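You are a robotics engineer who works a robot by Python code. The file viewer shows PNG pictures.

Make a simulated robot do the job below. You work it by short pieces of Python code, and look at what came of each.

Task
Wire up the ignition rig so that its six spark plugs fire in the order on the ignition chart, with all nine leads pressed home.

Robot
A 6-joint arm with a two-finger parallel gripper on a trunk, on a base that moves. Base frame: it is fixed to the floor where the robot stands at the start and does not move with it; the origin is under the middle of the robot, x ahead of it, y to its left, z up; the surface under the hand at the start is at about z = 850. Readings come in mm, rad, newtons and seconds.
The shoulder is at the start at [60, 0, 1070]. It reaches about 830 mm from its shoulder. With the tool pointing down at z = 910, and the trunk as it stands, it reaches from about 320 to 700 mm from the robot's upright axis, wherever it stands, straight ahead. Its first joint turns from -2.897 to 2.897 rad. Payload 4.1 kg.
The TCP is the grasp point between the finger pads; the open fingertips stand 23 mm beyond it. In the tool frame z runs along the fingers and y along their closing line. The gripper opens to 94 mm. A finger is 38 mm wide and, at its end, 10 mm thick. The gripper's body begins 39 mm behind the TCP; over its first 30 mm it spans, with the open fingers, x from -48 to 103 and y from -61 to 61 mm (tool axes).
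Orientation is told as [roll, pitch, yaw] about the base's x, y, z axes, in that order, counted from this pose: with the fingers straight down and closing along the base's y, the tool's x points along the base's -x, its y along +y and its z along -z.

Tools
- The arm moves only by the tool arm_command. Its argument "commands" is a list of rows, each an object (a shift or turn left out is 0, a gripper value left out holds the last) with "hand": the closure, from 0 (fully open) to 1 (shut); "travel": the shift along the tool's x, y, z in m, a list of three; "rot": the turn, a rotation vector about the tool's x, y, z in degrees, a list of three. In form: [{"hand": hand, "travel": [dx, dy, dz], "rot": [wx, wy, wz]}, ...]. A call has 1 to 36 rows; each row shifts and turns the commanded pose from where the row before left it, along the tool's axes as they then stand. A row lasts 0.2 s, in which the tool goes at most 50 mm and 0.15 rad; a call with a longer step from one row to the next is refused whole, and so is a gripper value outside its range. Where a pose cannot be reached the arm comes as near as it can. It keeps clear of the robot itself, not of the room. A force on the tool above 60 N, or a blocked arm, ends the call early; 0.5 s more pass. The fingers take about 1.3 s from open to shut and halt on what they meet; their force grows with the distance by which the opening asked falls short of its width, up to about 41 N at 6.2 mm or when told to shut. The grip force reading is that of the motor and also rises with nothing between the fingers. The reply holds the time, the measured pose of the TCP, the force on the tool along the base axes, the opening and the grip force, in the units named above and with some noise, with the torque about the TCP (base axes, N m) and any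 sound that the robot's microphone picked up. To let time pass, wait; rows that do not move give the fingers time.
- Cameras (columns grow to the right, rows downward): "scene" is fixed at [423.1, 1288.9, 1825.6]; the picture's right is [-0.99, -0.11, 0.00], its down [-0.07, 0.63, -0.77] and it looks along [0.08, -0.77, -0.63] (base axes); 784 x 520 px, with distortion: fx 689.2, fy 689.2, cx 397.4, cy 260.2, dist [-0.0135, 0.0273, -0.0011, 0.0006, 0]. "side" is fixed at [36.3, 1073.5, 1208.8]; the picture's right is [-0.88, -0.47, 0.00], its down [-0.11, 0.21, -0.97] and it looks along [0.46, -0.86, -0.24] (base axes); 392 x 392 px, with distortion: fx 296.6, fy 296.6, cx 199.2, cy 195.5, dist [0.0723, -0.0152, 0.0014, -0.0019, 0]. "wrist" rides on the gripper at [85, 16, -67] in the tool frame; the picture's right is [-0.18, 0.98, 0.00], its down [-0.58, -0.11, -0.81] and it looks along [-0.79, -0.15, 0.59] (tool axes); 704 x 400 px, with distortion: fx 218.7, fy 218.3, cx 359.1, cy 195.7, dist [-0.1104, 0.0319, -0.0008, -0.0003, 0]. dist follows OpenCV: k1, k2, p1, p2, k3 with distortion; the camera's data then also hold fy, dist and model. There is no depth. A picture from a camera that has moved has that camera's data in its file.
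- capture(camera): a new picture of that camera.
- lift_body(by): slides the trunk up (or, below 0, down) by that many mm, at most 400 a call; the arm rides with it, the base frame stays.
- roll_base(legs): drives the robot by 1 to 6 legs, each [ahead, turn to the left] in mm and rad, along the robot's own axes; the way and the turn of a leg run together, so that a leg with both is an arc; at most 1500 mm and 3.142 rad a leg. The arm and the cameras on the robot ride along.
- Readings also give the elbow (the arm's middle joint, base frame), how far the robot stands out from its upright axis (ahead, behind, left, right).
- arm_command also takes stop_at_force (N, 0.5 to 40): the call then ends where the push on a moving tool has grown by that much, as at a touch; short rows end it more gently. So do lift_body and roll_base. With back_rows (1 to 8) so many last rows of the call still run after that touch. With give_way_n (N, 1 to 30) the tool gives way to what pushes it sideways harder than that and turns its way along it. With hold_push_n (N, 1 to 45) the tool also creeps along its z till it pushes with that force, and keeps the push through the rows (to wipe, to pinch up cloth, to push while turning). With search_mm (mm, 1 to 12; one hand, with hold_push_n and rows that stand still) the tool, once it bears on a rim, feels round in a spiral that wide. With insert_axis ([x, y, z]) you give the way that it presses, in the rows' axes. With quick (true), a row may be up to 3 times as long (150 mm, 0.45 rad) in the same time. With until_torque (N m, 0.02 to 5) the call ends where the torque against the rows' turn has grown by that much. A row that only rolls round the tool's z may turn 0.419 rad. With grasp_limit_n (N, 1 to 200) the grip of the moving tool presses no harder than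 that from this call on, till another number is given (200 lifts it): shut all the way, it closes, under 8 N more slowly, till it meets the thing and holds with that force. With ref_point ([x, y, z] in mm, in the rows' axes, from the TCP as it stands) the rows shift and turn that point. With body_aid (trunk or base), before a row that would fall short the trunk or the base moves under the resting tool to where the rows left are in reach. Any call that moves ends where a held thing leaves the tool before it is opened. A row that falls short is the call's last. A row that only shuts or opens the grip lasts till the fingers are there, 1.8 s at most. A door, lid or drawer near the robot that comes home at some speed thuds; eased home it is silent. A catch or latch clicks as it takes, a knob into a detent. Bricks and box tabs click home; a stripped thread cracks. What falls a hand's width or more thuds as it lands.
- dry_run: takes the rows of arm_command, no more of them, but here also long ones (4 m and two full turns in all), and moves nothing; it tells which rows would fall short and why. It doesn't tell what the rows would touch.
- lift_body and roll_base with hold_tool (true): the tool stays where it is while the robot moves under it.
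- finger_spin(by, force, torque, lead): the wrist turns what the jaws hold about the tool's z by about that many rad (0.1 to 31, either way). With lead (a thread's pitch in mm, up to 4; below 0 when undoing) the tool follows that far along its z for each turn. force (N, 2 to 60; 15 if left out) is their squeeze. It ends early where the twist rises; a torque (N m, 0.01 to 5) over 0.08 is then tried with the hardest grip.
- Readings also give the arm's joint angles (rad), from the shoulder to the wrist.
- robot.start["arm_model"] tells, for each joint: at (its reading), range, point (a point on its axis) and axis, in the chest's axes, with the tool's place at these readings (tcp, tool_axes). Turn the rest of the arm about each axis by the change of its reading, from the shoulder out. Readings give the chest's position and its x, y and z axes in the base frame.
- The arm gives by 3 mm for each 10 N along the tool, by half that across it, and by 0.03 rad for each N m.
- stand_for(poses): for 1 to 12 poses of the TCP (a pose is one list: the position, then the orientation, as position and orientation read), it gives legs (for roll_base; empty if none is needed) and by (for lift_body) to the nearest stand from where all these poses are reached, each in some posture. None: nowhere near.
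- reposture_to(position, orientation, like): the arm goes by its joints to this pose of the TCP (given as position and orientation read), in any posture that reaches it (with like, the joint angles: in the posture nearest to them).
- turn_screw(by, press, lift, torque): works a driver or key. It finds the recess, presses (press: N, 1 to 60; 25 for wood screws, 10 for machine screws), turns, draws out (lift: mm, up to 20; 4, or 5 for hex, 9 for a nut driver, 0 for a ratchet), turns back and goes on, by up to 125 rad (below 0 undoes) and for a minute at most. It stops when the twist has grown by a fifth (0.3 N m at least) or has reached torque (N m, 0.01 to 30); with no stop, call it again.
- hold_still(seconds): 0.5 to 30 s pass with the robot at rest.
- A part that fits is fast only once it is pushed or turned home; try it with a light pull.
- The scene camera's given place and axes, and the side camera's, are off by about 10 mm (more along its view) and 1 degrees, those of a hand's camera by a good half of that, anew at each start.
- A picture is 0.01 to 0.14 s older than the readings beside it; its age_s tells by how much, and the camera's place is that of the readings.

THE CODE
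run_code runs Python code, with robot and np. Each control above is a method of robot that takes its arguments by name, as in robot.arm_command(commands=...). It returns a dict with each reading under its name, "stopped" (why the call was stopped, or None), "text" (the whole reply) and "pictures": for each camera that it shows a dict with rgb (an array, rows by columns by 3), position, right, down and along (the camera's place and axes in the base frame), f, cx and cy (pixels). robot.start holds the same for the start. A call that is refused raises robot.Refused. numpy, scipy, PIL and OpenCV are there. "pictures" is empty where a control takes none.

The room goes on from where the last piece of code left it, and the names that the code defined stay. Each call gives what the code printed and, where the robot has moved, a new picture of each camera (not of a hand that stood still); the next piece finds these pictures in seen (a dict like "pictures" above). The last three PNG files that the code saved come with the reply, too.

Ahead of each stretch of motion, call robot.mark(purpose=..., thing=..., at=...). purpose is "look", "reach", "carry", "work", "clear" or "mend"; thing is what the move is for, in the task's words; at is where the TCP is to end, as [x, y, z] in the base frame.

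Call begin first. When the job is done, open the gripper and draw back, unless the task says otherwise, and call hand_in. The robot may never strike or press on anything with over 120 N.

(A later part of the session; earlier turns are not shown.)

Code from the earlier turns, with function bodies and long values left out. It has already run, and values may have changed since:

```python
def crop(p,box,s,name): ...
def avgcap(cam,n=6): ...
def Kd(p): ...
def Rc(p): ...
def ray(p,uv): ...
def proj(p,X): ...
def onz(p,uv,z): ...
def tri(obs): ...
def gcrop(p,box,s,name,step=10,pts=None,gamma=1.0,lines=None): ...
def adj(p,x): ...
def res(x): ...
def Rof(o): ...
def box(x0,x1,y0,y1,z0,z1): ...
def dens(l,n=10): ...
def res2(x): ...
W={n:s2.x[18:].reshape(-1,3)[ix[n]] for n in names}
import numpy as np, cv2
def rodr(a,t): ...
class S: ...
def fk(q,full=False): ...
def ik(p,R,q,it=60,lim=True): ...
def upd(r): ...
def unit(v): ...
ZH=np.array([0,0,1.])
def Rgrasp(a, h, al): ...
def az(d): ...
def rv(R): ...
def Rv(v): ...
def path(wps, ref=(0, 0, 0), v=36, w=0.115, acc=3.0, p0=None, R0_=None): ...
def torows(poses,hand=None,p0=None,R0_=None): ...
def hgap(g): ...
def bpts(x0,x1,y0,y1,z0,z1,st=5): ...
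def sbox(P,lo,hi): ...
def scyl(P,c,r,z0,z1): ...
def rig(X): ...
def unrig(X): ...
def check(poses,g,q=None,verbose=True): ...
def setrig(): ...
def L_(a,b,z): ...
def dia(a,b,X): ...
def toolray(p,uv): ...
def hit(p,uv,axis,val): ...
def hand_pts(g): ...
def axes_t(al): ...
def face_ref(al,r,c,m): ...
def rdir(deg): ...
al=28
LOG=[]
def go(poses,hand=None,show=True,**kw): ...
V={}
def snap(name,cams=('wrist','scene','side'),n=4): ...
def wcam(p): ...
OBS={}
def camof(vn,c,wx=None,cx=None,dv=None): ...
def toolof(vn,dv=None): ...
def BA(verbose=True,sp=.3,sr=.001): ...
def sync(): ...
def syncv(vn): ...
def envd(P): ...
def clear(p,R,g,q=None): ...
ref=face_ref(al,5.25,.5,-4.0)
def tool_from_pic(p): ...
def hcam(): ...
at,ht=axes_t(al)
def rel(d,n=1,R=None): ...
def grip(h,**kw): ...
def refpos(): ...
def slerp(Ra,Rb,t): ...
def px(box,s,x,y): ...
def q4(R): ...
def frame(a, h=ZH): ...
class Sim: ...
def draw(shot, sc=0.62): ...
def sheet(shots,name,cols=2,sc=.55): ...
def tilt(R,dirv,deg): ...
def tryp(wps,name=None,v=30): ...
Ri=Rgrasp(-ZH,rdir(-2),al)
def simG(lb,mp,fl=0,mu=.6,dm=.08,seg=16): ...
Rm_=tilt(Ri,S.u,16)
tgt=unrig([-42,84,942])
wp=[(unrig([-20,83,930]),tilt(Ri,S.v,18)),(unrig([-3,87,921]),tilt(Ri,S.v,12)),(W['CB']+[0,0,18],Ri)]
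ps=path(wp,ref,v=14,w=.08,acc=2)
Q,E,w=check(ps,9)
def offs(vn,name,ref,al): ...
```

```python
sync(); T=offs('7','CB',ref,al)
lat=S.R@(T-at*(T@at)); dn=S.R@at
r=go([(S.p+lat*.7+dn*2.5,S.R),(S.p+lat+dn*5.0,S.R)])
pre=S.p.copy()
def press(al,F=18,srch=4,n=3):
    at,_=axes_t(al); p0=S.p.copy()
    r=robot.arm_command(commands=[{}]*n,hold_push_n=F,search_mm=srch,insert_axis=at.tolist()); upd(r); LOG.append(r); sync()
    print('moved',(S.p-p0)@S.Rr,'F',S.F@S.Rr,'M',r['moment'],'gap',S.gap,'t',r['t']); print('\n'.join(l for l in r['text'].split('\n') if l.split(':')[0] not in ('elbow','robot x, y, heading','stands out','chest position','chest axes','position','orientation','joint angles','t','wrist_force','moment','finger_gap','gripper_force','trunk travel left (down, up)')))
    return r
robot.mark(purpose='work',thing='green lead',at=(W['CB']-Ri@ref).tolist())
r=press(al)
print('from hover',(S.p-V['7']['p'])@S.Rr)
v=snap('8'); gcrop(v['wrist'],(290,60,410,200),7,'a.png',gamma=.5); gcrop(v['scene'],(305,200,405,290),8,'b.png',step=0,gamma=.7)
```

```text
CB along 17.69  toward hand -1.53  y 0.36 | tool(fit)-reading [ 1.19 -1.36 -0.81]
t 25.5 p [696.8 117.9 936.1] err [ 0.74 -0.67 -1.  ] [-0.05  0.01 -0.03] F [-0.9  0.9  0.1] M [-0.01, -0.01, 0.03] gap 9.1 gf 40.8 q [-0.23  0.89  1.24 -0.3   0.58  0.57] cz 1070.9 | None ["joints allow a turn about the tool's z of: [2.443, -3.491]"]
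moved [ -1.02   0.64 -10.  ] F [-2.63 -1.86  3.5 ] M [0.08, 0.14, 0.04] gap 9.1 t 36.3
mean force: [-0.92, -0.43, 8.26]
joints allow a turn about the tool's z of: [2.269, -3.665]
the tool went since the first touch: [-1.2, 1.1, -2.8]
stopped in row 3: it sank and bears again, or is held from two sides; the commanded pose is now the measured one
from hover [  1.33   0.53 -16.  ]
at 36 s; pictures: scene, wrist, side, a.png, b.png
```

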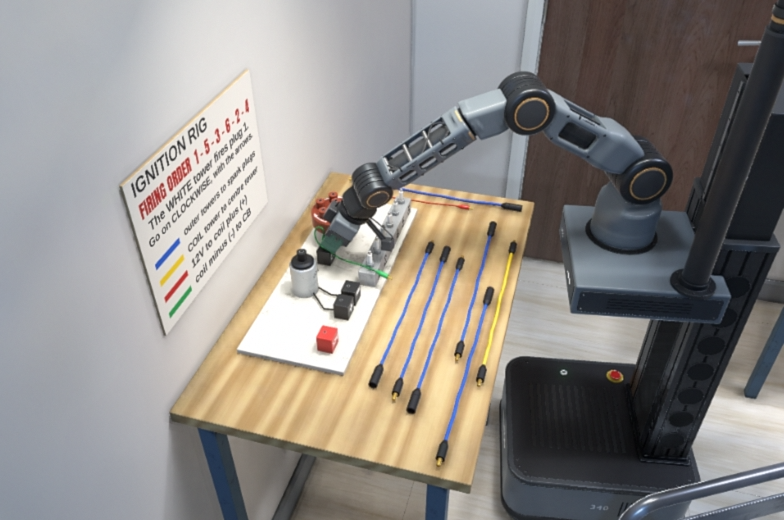

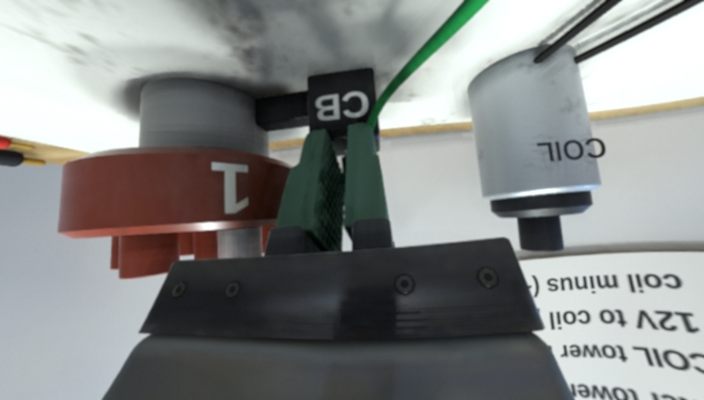

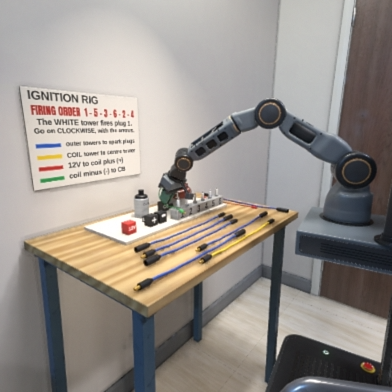

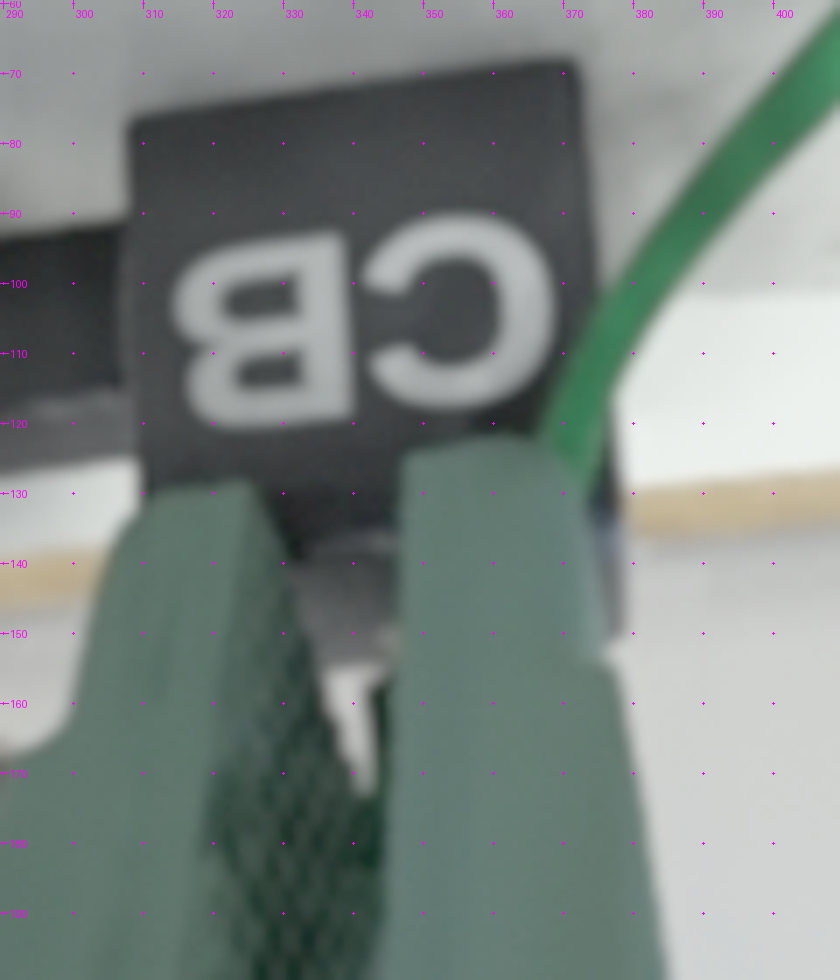

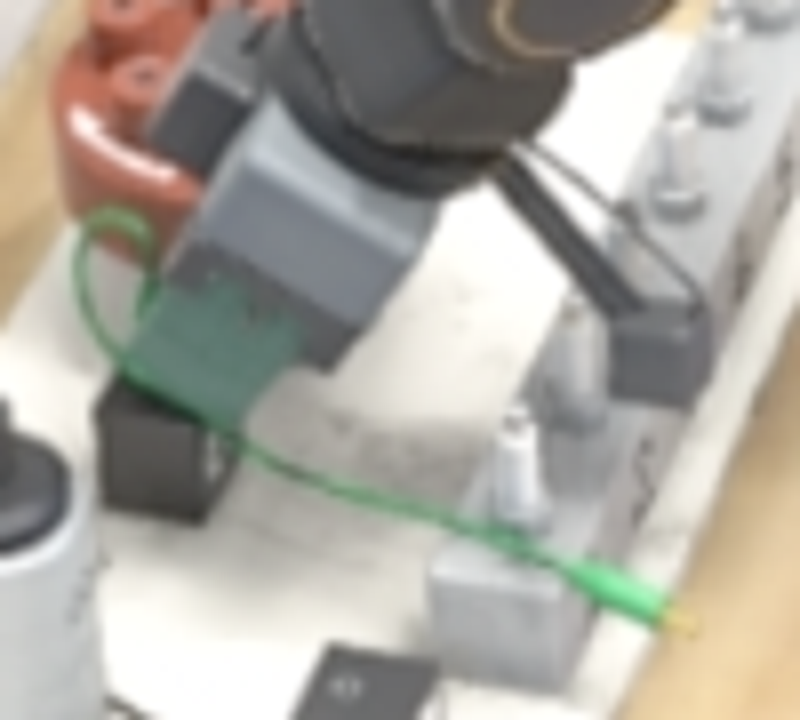

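```python
OBS[('8','wrist')]={'CBb_nm':(307.5,76.3),'CBb_np':(372,67.3),'CBt_fp':(379.2,150.5),'CB':(349.3,150.3,1)}
BA(False,sp=1.3,sr=.002); T=offs('8','CB',ref,al)
sync()
al2=15; at2,ht2=axes_t(al2)
R2=S.R@Rv([0,np.radians(al-al2),0]); print(R2@at2,S.R@at)
# new grip: tip edge crosses the plug's axis 9.5 mm above its face, 8 mm in from the far corner
cross=np.array([-11,0,23.]); ref2=cross+9.5*at2
facew=S.p+S.R@ref
p2=facew-R2@ref2
print(clear(p2-2.5*ZH,R2,9), ik(p2-2.5*ZH,R2,S.q))
ps=[(S.p,S.R)]*2+path([(p2,R2)],v=6,w=.07,acc=1.5)
check(ps,17)
robot.mark(purpose='mend',thing='green lead',at=p2.tolist())
r=go(ps,hgap(17))
v=snap('9'); H=hcam(); gcrop(v['wrist'],(290,90,410,220),7,'a.png',gamma=.5,pts=proj(H,np.array([ref2,ref2-18*at2]))); gcrop(v['scene'],(305,200,405,290),8,'b.png',step=0,gamma=.7)
```

```text
cost 89.5 n 690 wx [ 5.51 -1.69 10.83 -0.2   0.11  0.14] cam in tool [ 76.18  20.79 -58.94]
CB along 3.45  toward hand 0.49  y 0.11 | tool(fit)-reading [ 0.53 -1.33 -0.27]
[ 0.05 -0.03 -1.  ] [ 0.05 -0.03 -1.  ]
[(4.8, 'finger', 'CB'), (9.8, 'body', 'T1'), (17.0, 'cam', 'p1')] (array([-0.21,  1.01,  1.01, -0.16,  0.84,  0.41]), np.float64(0.009225411357486541))
rows 7 ikerr 0.0 max dq 0.10 qmin [-0.23  0.89  1.01 -0.42  0.5   0.41] qmax [-0.21  1.    1.29 -0.16  0.85  0.66] end [-0.21  1.    1.01 -0.16  0.85  0.41] {'finger': (3.8, 'CB', 0), 'body': (11.3, 'T1', 3), 'cam': (13.1, 'p1', 2), 'arm': (85.3, 'p1', 0)}
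t 38.7 p [703.1 117.5 928.5] err [ 1.17 -0.66 -1.56] [ 0.04 -0.11 -0.07] F [-0.4 -0.8 -0.2] M [0.0, 0.02, 0.01] gap 17.0 gf 0.2 q [-0.21  1.    1.   -0.16  0.85  0.41] cz 1070.9 | None ["joints allow a turn about the tool's z of: [2.618, -3.316]"]
at 39 s; pictures: scene, wrist, side, a.png, b.png
```

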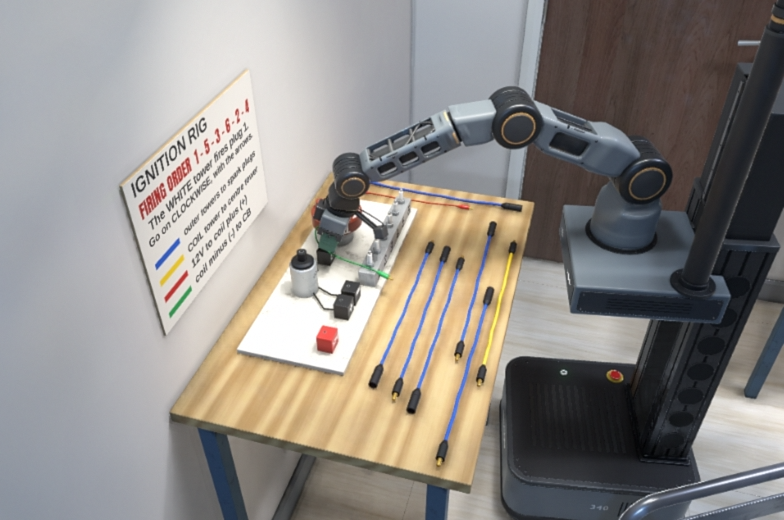

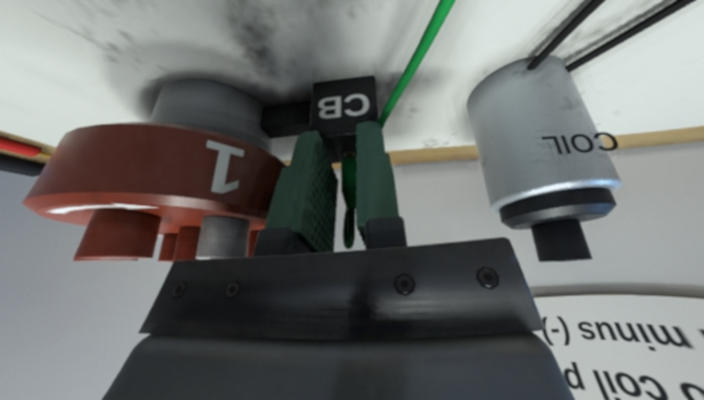

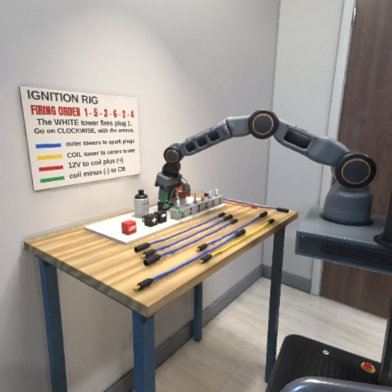

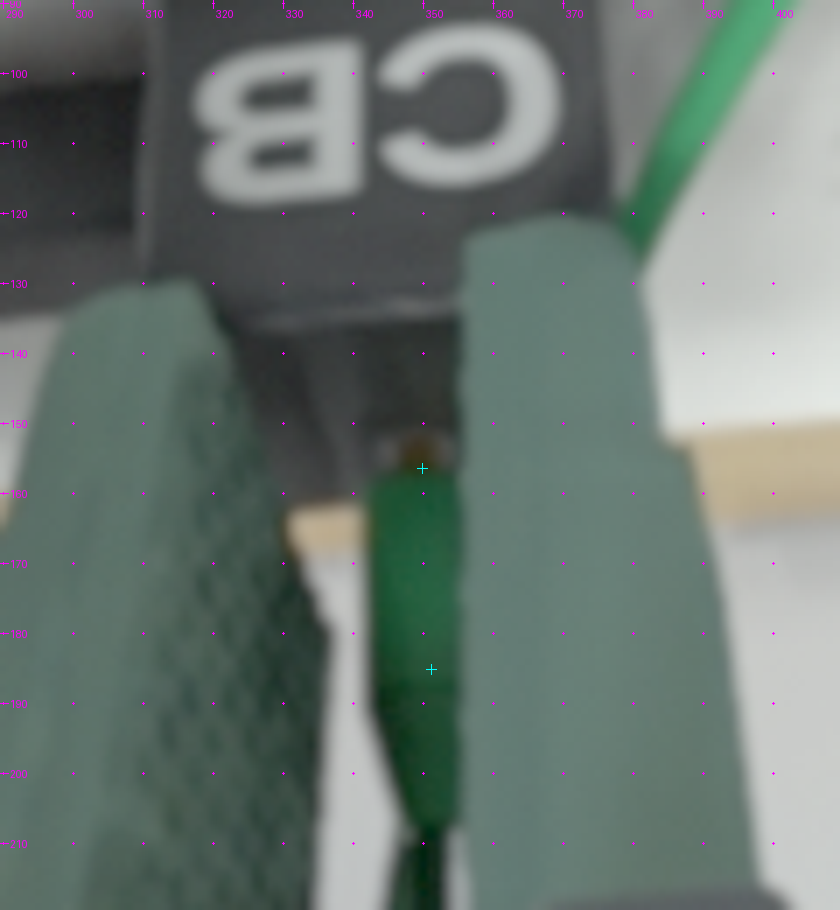

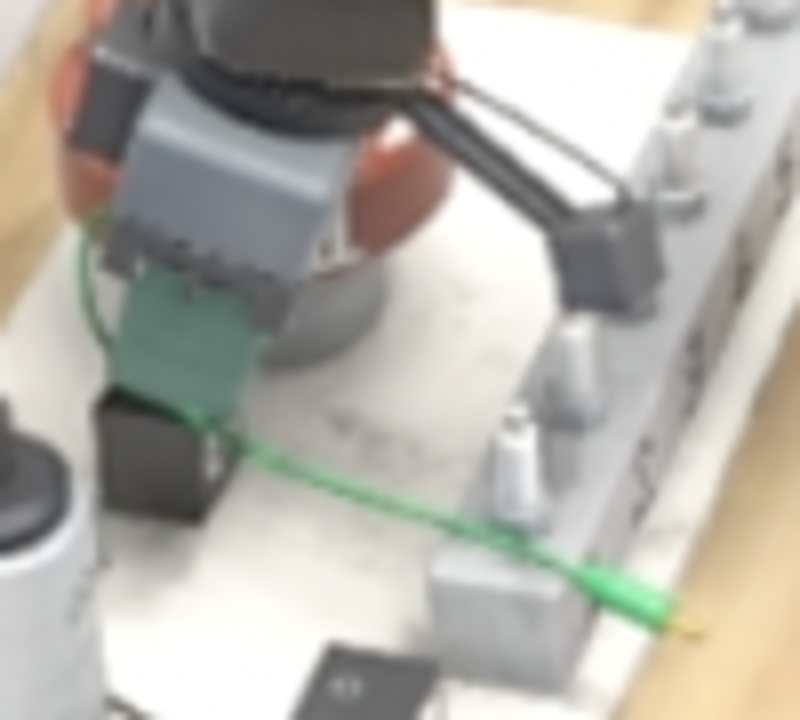

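```python
def show(r,p0=None):
    ex=[l for l in r['text'].split('\n') if l.split(':')[0] not in ('elbow','robot x, y, heading','stands out','chest position','chest axes','position','orientation','joint angles','t','wrist_force','moment','finger_gap','gripper_force','trunk travel left (down, up)') and 'joints allow' not in l]
    print('t',r['t'],'moved',None if p0 is None else (S.p-p0)@S.Rr,'F',S.F@S.Rr,'M',np.array(r['moment'])@S.Rr,'gap',S.gap,ex)
sync(); p0=S.p.copy()
r=robot.arm_command(commands=[{'travel':(-1.5*at2/1000).tolist(),'hand':hgap(12.5)},{'hand':1.0}]); upd(r); LOG.append(r); show(r,p0)
robot.mark(purpose='work',thing='green lead',at=(S.p-3*ZH).tolist())
p0=S.p.copy()
r=robot.arm_command(commands=[{'travel':(1.2*at2/1000).tolist()}]*10,stop_at_force=18); upd(r); LOG.append(r); sync(); show(r,p0)
v=snap('10',('wrist',)); gcrop(v['wrist'],(290,90,410,220),7,'a.png',gamma=.5)
```

```text
t 40.1 moved [0.64 2.24 4.  ] F [0.59 0.71 1.2 ] M [-0.    0.03 -0.01] gap 9.1 []
t 42.3 moved [-1.26 -0.92 -5.1 ] F [-6.   -2.33 16.6 ] M [ 0.05  0.07 -0.07] gap 9.1 []
at 43 s; pictures: scene, wrist, side, a.png
```

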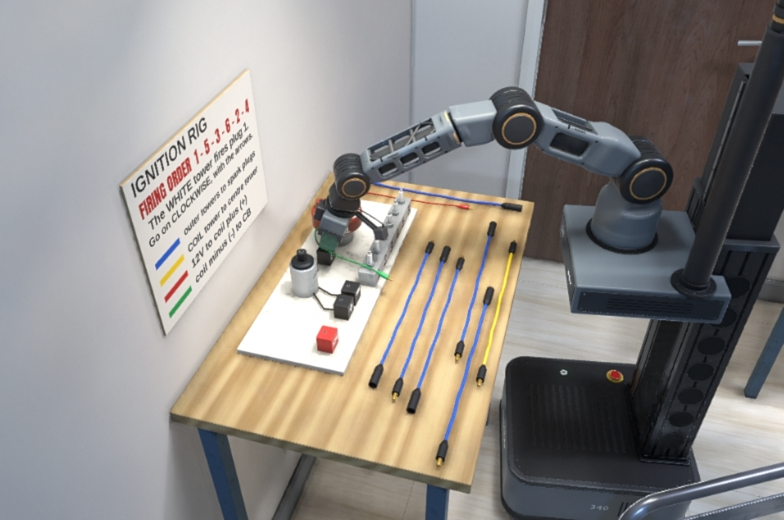

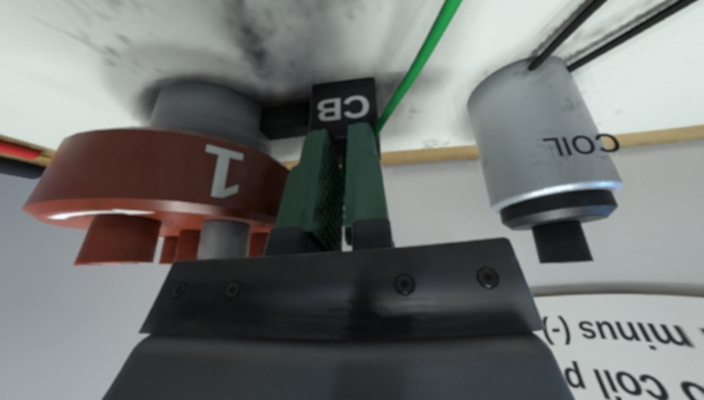

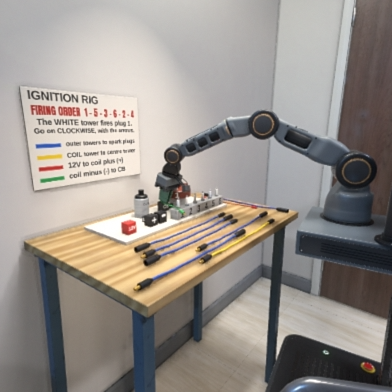

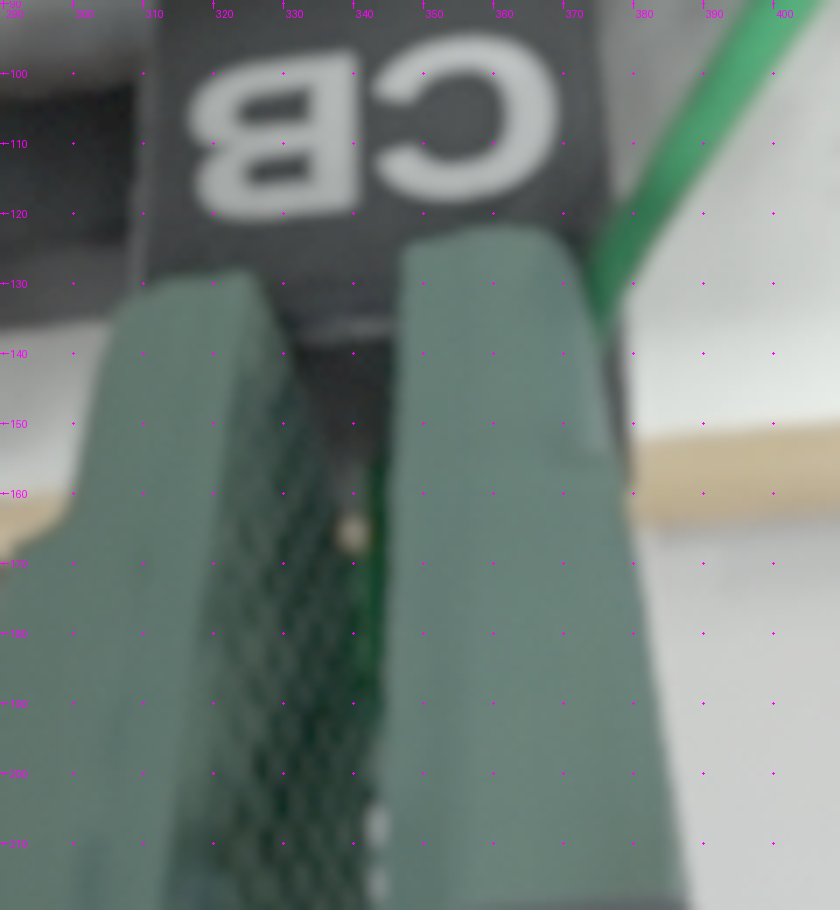

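```python
p0=S.p.copy()
r=robot.arm_command(commands=[{'travel':(-2.5*at2/1000).tolist()}]*2+[{'travel':(-1.5*at2/1000).tolist()}]*2+[{}]*2); upd(r); LOG.append(r); sync(); show(r,p0)
v=snap('11',('wrist',)); gcrop(v['wrist'],(290,90,410,220),7,'a.png',gamma=.5)
```

```text
t 43.9 moved [ 0.31 -0.05  0.1 ] F [ 0.21 -0.07  3.2 ] M [ 0.09  0.12 -0.04] gap 9.1 ['mean force: [-0.74, -0.22, 2.95]']
at 44 s; pictures: scene, wrist, side, a.png
```

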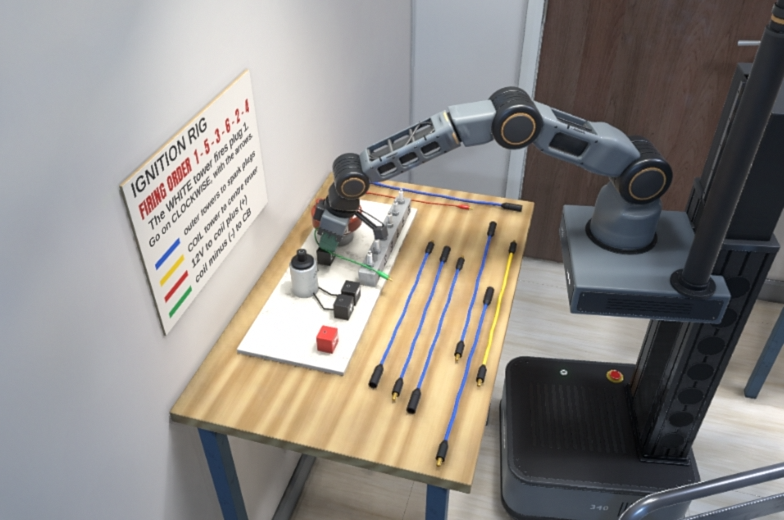

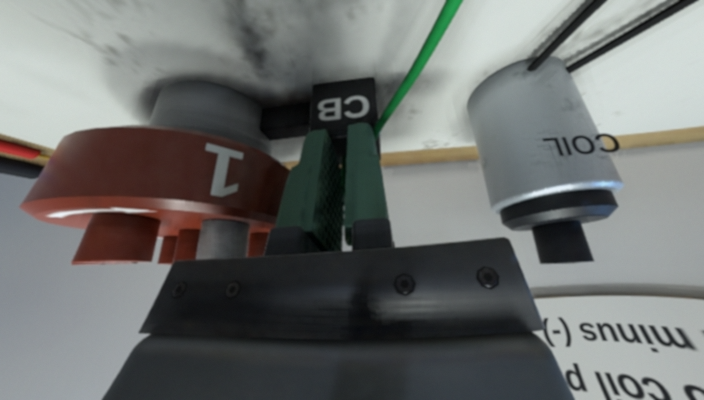

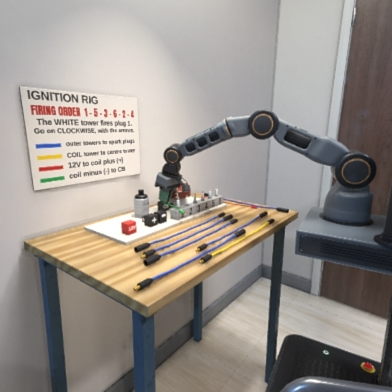

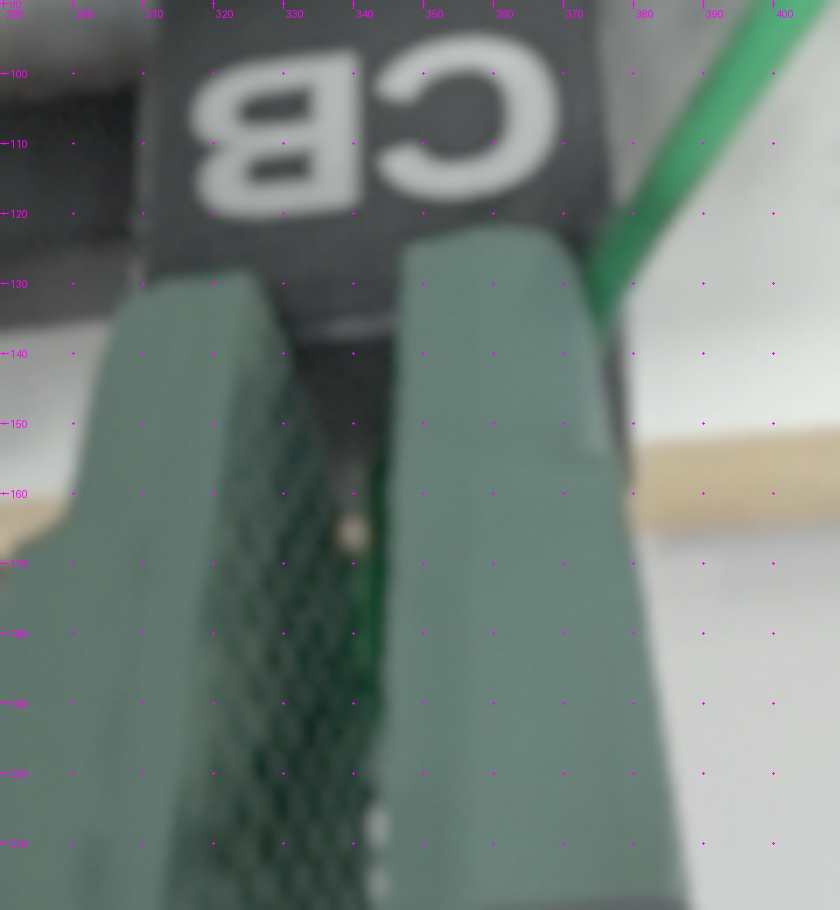

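```python
p0=S.p.copy()
r=robot.arm_command(commands=[{'travel':(-1.3*at2/1000).tolist()}]*3+[{}]*2); upd(r); LOG.append(r); sync(); show(r,p0)
v=snap('12',('wrist',)); gcrop(v['wrist'],(290,90,410,220),7,'a.png',gamma=.5)
def shift(a,b,box):
    A=cv2.cvtColor(a['rgb'],cv2.COLOR_RGB2GRAY).astype(np.float32); B=cv2.cvtColor(b['rgb'],cv2.COLOR_RGB2GRAY).astype(np.float32)
    T=A[box[1]:box[3],box[0]:box[2]]; m=12; I=B[box[1]-m:box[3]+m,box[0]-m:box[2]+m]
    c=cv2.matchTemplate(I,T,cv2.TM_CCOEFF_NORMED); j,i=np.unravel_index(c.argmax(),c.shape)
    f=lambda a,b,d:0.5*(a-d)/(a-2*b+d)
    return np.array([i-m+f(c[j,i-1],c[j,i],c[j,i+1]),j-m+f(c[j-1,i],c[j,i],c[j+1,i])])
for k in ('10','11','12'): print(k,shift(V['9']['wrist'],V[k]['wrist'],(313,88,368,118)))
```

```text
t 45.5 moved [0.49 0.08 0.8 ] F [ 0.4  -0.54 -0.7 ] M [ 0.03  0.15 -0.02] gap 9.1 ['mean force: [0.15, -0.32, 0.52]']
10 [-0.58  1.94]
11 [-0.41  1.74]
12 [-0.24  0.59]
at 46 s; pictures: scene, wrist, side, a.png
```

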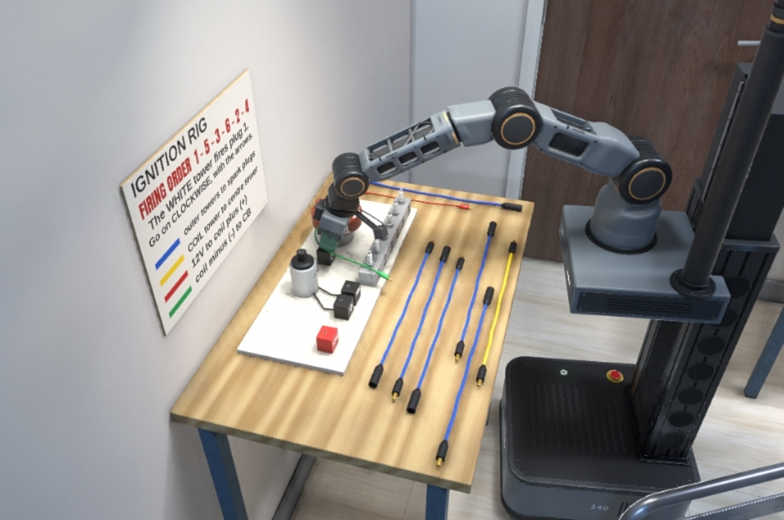

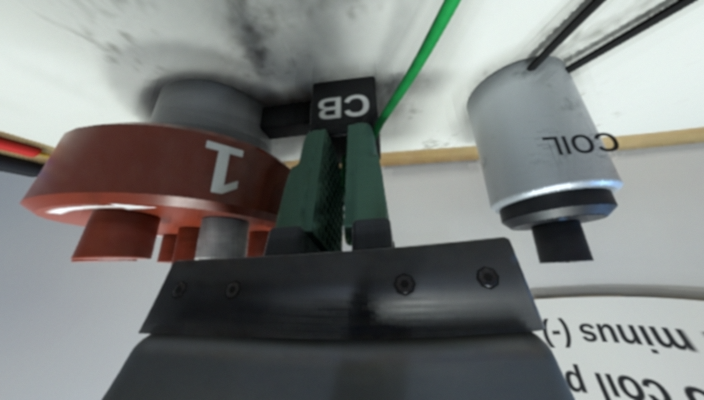

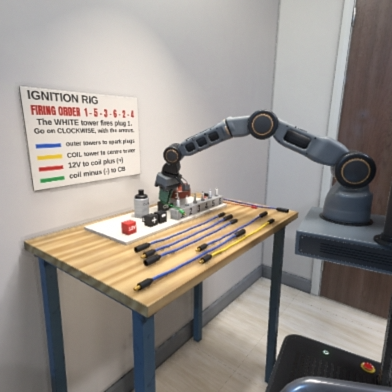

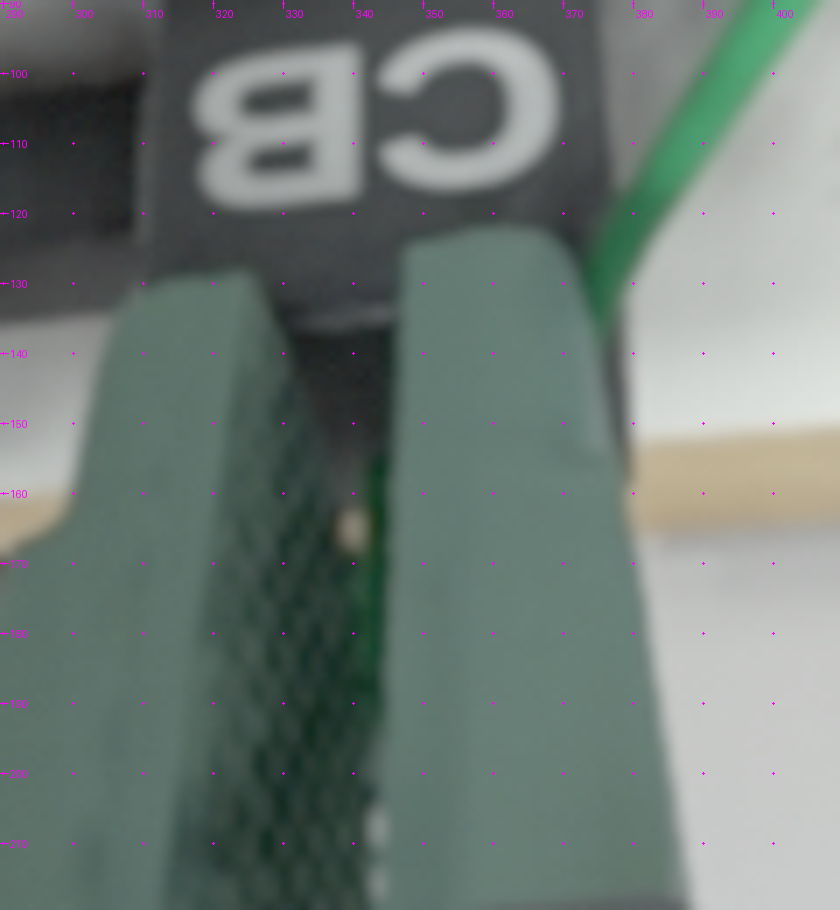

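```python
p0=S.p.copy()
r=robot.arm_command(commands=[{'travel':(-1.25*at2/1000).tolist()}]*2+[{}]*3); upd(r); LOG.append(r); sync(); show(r,p0)
v=snap('13',('wrist',)); gcrop(v['wrist'],(290,90,410,220),7,'a.png',gamma=.5)
for k in ('13',): print(k,shift(V['9']['wrist'],V[k]['wrist'],(313,88,368,118)))
```

```text
t 46.9 moved [-0.43 -0.48  5.5 ] F [ 1.6  -0.44  1.4 ] M [ 0.   -0.12 -0.03] gap 9.1 ['mean force: [0.43, -0.03, 0.9]']
13 [-0.38 -8.98]
at 47 s; pictures: scene, wrist, side, a.png
```

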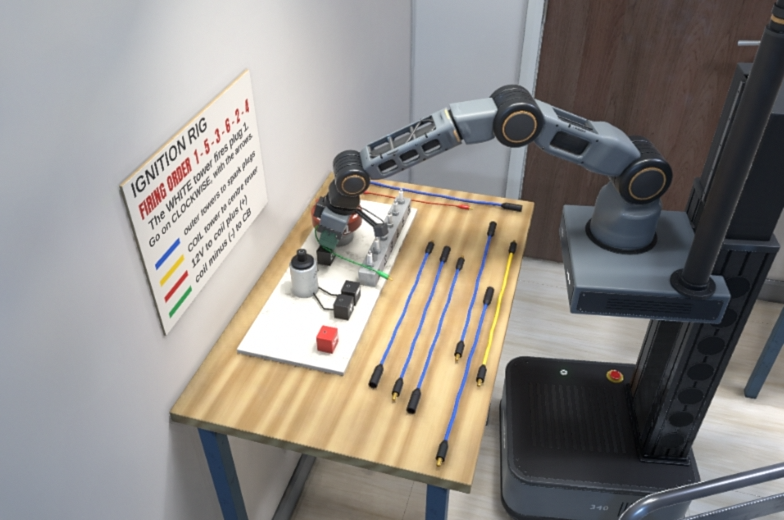

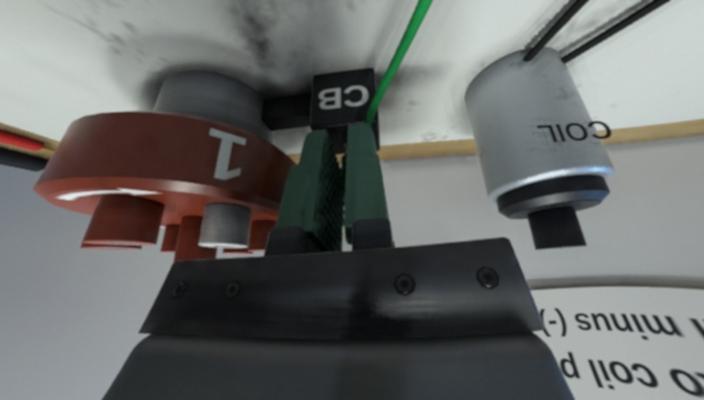

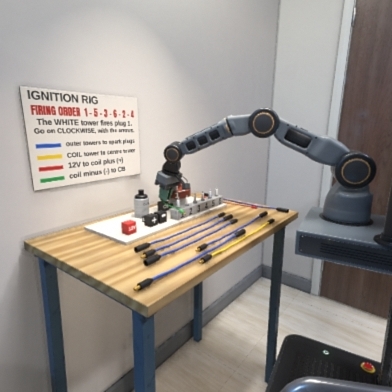

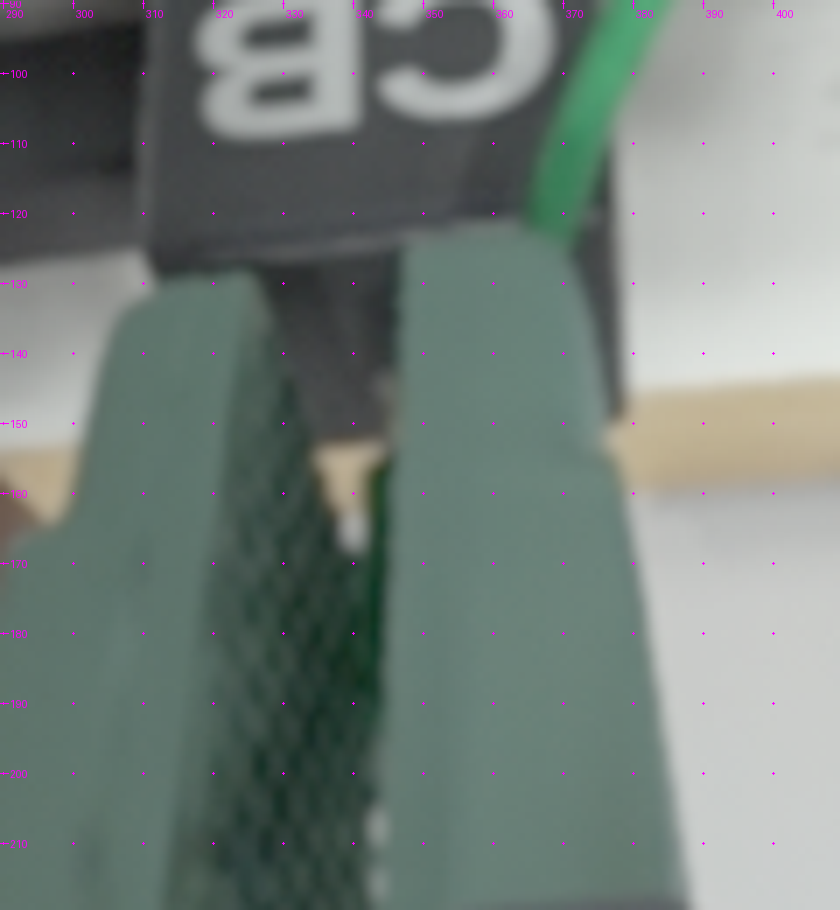

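```python
robot.mark(purpose='work',thing='green lead',at=(S.p-6*ZH).tolist())
p0=S.p.copy(); cmd=0
for i in range(12):
    r=robot.arm_command(commands=[{'travel':(1.6*at2/1000).tolist()},{},{}]); upd(r); LOG.append(r); cmd+=1.6
    p=robot.capture(camera='wrist')['pictures']['wrist']
    mf=[l for l in r['text'].split('\n') if 'mean' in l or 'sound' in l or 'click' in l]
    print(round(cmd,1),(S.p-p0)@S.Rr,'F',S.F@S.Rr,'M',np.array(r['moment'])@S.Rr,mf,'px',shift(V['9']['wrist'],p,(313,88,360,118)), [k for k in r if k not in robot.start])
    if S.F[2]>22: break
sync(); gcrop(p,(290,90,410,220),7,'a.png',gamma=.5)
```

```text
1.6 [ 0.76 -0.89 -0.3 ] F [0.05 1.53 3.6 ] M [-0.01 -0.09  0.03] ['mean force: [1.19, 0.14, 3.1]'] px [-0.18 -7.09] ['mean force', "joints allow a turn about the tool's z of"]
3.2 [ 1.07 -1.54 -2.3 ] F [ 0.3  -0.56  2.9 ] M [ 0.   -0.12 -0.03] ['mean force: [0.23, 0.11, 3.87]'] px [-0.12 -4.66] ['mean force', "joints allow a turn about the tool's z of"]
4.8 [-0.71 -0.63 -2.5 ] F [-0.69 -0.12  5.8 ] M [-0.04 -0.13 -0.01] ['mean force: [0.14, -0.67, 5.36]'] px [-0.19 -3.8 ] ['mean force', "joints allow a turn about the tool's z of"]
6.4 [-0.67 -0.82 -2.7 ] F [-0.79  0.47  5.8 ] M [ 0.05 -0.09  0.04] ['mean force: [-0.39, 0.41, 6.27]'] px [-0.27 -3.44] ['mean force', "joints allow a turn about the tool's z of"]
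8.0 [-0.52 -0.49 -4.  ] F [-0.47 -0.79  8.7 ] M [ 0.03 -0.12  0.  ] ['mean force: [-0.39, -0.13, 7.86]'] px [-0.28 -2.13] ['mean force', "joints allow a turn about the tool's z of"]
9.6 [-1.13  0.11 -4.7 ] F [ 0.13 -0.79  8.3 ] M [-0.01 -0.12  0.  ] ['mean force: [-0.22, -0.78, 8.72]'] px [-0.18  0.39] ['mean force', "joints allow a turn about the tool's z of"]
11.2 [-1.12  0.01 -4.8 ] F [-0.59 -0.71  8.8 ] M [ 0.03 -0.1  -0.05] ['mean force: [-0.5, -0.89, 9.79]'] px [-0.38  0.54] ['mean force', "joints allow a turn about the tool's z of"]
12.8 [-0.97 -0.27 -6.2 ] F [-0.88 -1.37 12.1 ] M [ 0.01 -0.06 -0.04] ['mean force: [-0.98, -0.84, 12.24]'] px [-0.29  1.17] ['mean force', "joints allow a turn about the tool's z of"]
14.4 [-1.07 -0.28 -6.4 ] F [-0.54 -1.   14.2 ] M [ 0.07 -0.1  -0.08] ['mean force: [-0.64, -0.79, 14.08]'] px [-0.47  1.56] ['mean force', "joints allow a turn about the tool's z of"]
16.0 [-0.36 -0.26 -5.9 ] F [-3.15 -2.36 17.1 ] M [ 0.08  0.03 -0.08] ['mean force: [-3.41, -1.39, 17.85]'] px [-0.37  2.16] ['mean force', "joints allow a turn about the tool's z of", 'heard']
17.6 [-0.36 -0.26 -5.9 ] F [-3.81 -2.06 17.8 ] M [ 0.07  0.04 -0.08] ['mean force: [-4.03, -1.22, 17.8]'] px [-0.37  2.21] ['mean force', "joints allow a turn about the tool's z of"]
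19.2 [-0.16 -0.23 -6.1 ] F [-4.96 -3.07 18.9 ] M [0.07 0.1  0.  ] ['mean force: [-6.03, -1.69, 19.44]'] px [-0.37  2.36] ['mean force', "joints allow a turn about the tool's z of"]
at 56 s; pictures: scene, wrist, side, a.png
```

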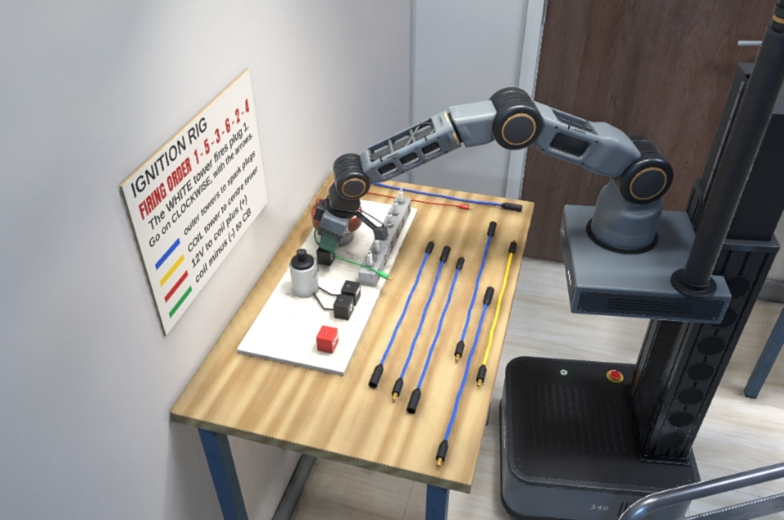

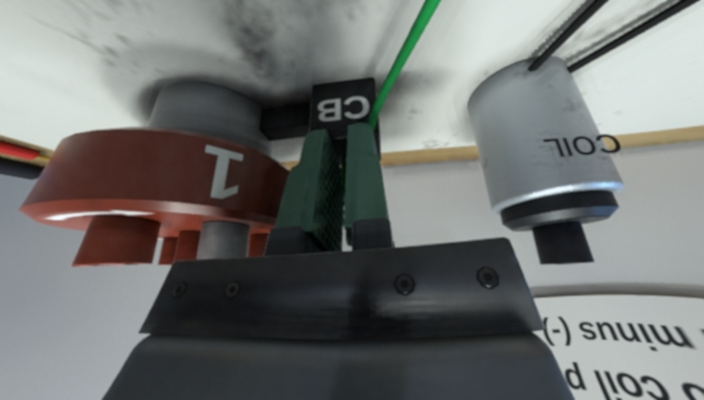

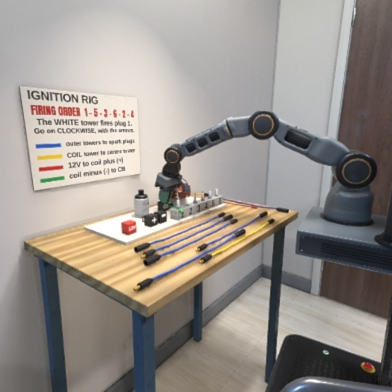

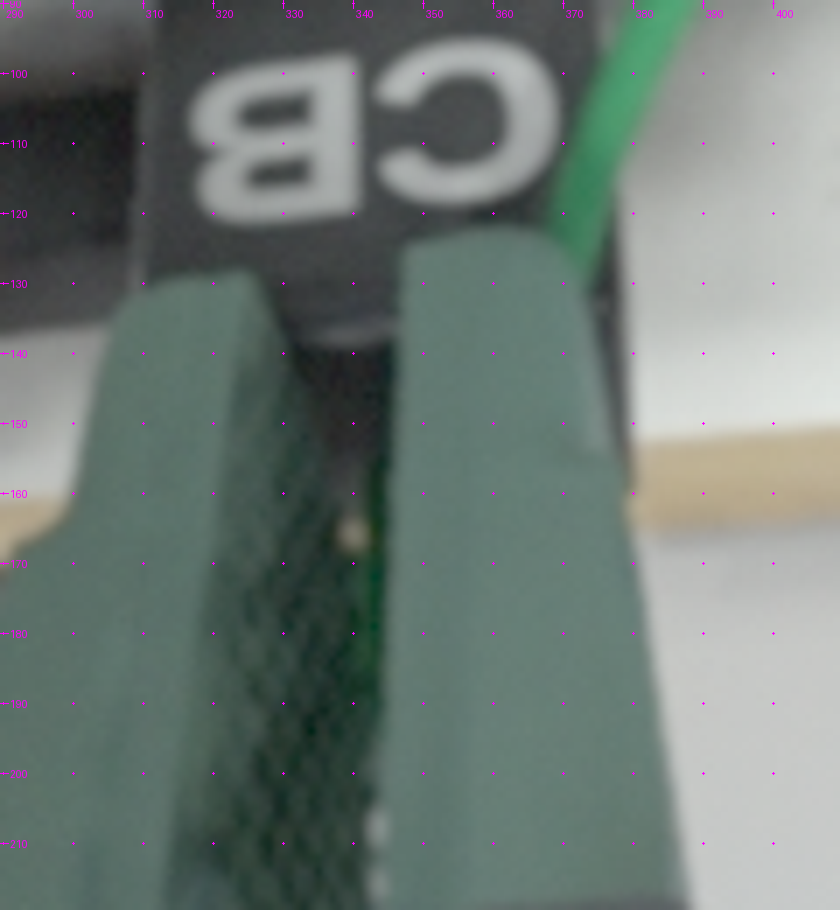

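```python
print([x.get('heard') for x in LOG[-4:]])
p0=S.p.copy()
r=robot.arm_command(commands=[{'travel':(-4*at2/1000).tolist()}]*3+[{'travel':(-2*at2/1000).tolist()}]*2+[{}]*2); upd(r); LOG.append(r); sync(); show(r,p0)
p=robot.capture(camera='wrist')['pictures']['wrist']; print(shift(V['9']['wrist'],p,(313,88,360,118)))
```

```text
[None, 'snap', None, None]
t 57.1 moved [ 0.48 -1.03  0.  ] F [ 1.66  0.99 -3.8 ] M [0.03 0.07 0.04] gap 9.1 ['mean force: [2.63, 0.63, -3.01]']
[-0.13  0.88]
at 57 s; pictures: scene, wrist, side
```

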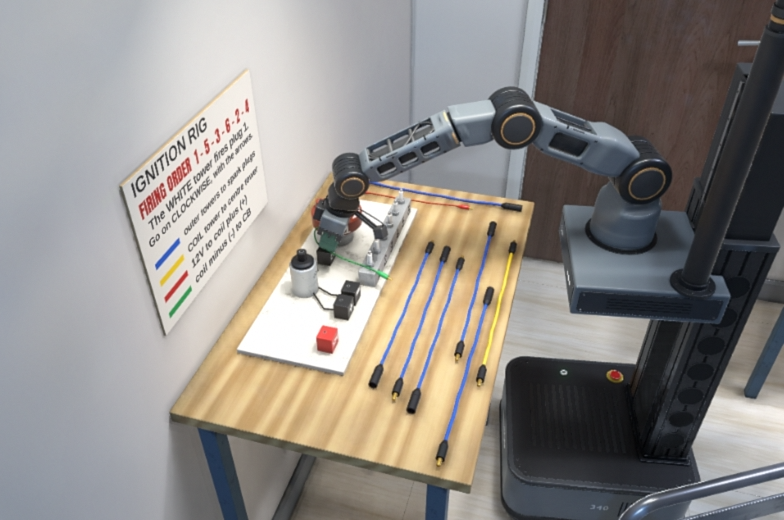

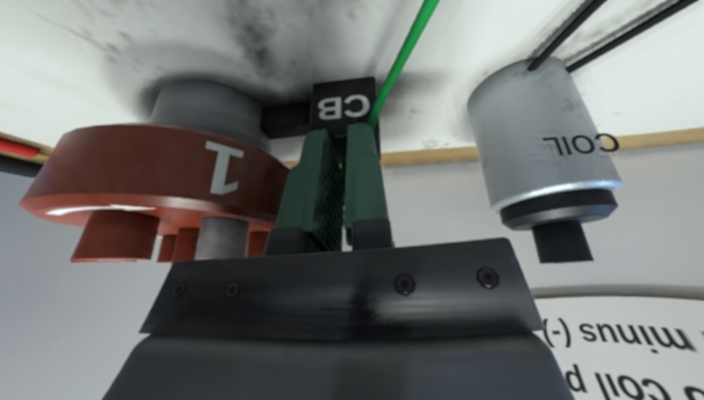

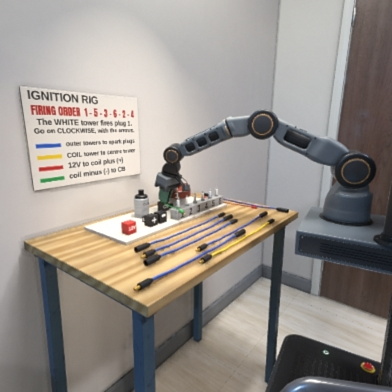

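```python
S.done.add('CB')
v=snap('14',n=8); sc=camof('14','scene'); sd=camof('14','side')
gcrop(sc,(355,255,405,295),16,'a.png',step=5); gcrop(sd,(168,198,193,220),25,'b.png',step=5)
def iks(p,R,n=14):
    out=[]
    rs=np.random.RandomState(0)
    for i in range(n):
        q0=np.r_[-np.arctan2(p[1],p[0]-60),.6,1.6,rs.uniform(-2.8,2.8),rs.uniform(-1.8,1.8),rs.uniform(-3,3)]
        q,e=ik(p,R,q0,80)
        if e<.5 and not any(np.abs(q-o).max()<.05 for o in out): out.append(q)
    return out
alV=-90; refV=face_ref(alV,7,0,2.5); print(refV)
aF=unit(S.Rr@np.array([-21,4.5,-2.7])); fF=unrig([-152,149.3,902.6])+aF*12
for roll in (0,20,35):
    Rp=Rgrasp(aF,ZH*np.cos(np.radians(roll))+S.v*np.sin(np.radians(roll)),alV); p=fF-Rp@refV
    print('pick',roll,clear(p,Rp,22),iks(p,Rp))
for hd in (-10,0,15,25):
    Rq=Rgrasp(-ZH,rdir(hd),alV); p=W['minus']-Rq@refV; qs=iks(p,Rq)
    print('ins',hd,clear(p,Rq,9,qs[0] if qs else None),qs)
```

```text
[-21.5   0.   16. ]
pick 0 [(0.1, 'finger', 'rail'), (23.5, 'body', 'p1'), (69.6, 'cam', 'p1')] [array([-0.38,  0.8 ,  1.39, -0.11,  0.86, -2.31])]
pick 20 [(4.0, 'finger', 'rail'), (30.6, 'body', 'p1'), (65.2, 'cam', 'coilb')] [array([-0.46,  0.98,  1.09,  2.81, -1.27,  0.99]), array([-0.46,  0.98,  1.09, -0.33,  1.27, -2.15])]
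pick 35 [(1.2, 'finger', 'rail'), (27.9, 'body', 'minus'), (48.4, 'cam', 'coil')] [array([-0.5 ,  1.17,  0.79,  2.69, -1.6 ,  1.01]), array([-0.5 ,  1.17,  0.79, -0.45,  1.6 , -2.13])]
ins -10 [(2.5, 'finger', 'minus'), (4.1, 'body', 'rail'), (87.4, 'cam', 'p1'), (17.5, 'arm', 'table')] [array([-0.54,  0.99,  1.71,  0.58, -1.2 ,  2.91]), array([-0.54,  0.99,  1.71, -2.56,  1.2 , -0.23])]
ins 0 [(2.5, 'finger', 'minus'), (11.5, 'body', 'board'), (95.8, 'cam', 'p1'), (14.5, 'arm', 'table')] [array([-0.6 ,  1.03,  1.62,  0.83, -1.22,  2.78]), array([-0.6 ,  1.03,  1.62, -2.31,  1.22, -0.36])]
ins 15 [(2.5, 'finger', 'minus'), (10.3, 'body', 'board'), (99.3, 'cam', 'table'), (10.2, 'arm', 'table')] [array([-0.66,  1.11,  1.42,  1.17, -1.3 ,  2.59]), array([-0.66,  1.11,  1.42, -1.98,  1.3 , -0.55])]
ins 25 [(2.5, 'finger', 'plus'), (10.3, 'body', 'board'), (99.3, 'cam', 'table'), (7.4, 'arm', 'table')] [array([-0.68,  1.19,  1.25,  1.35, -1.39,  2.46]), array([-0.68,  1.19,  1.25, -1.79,  1.39, -0.69])]
at 57 s; pictures: a.png, b.png
```

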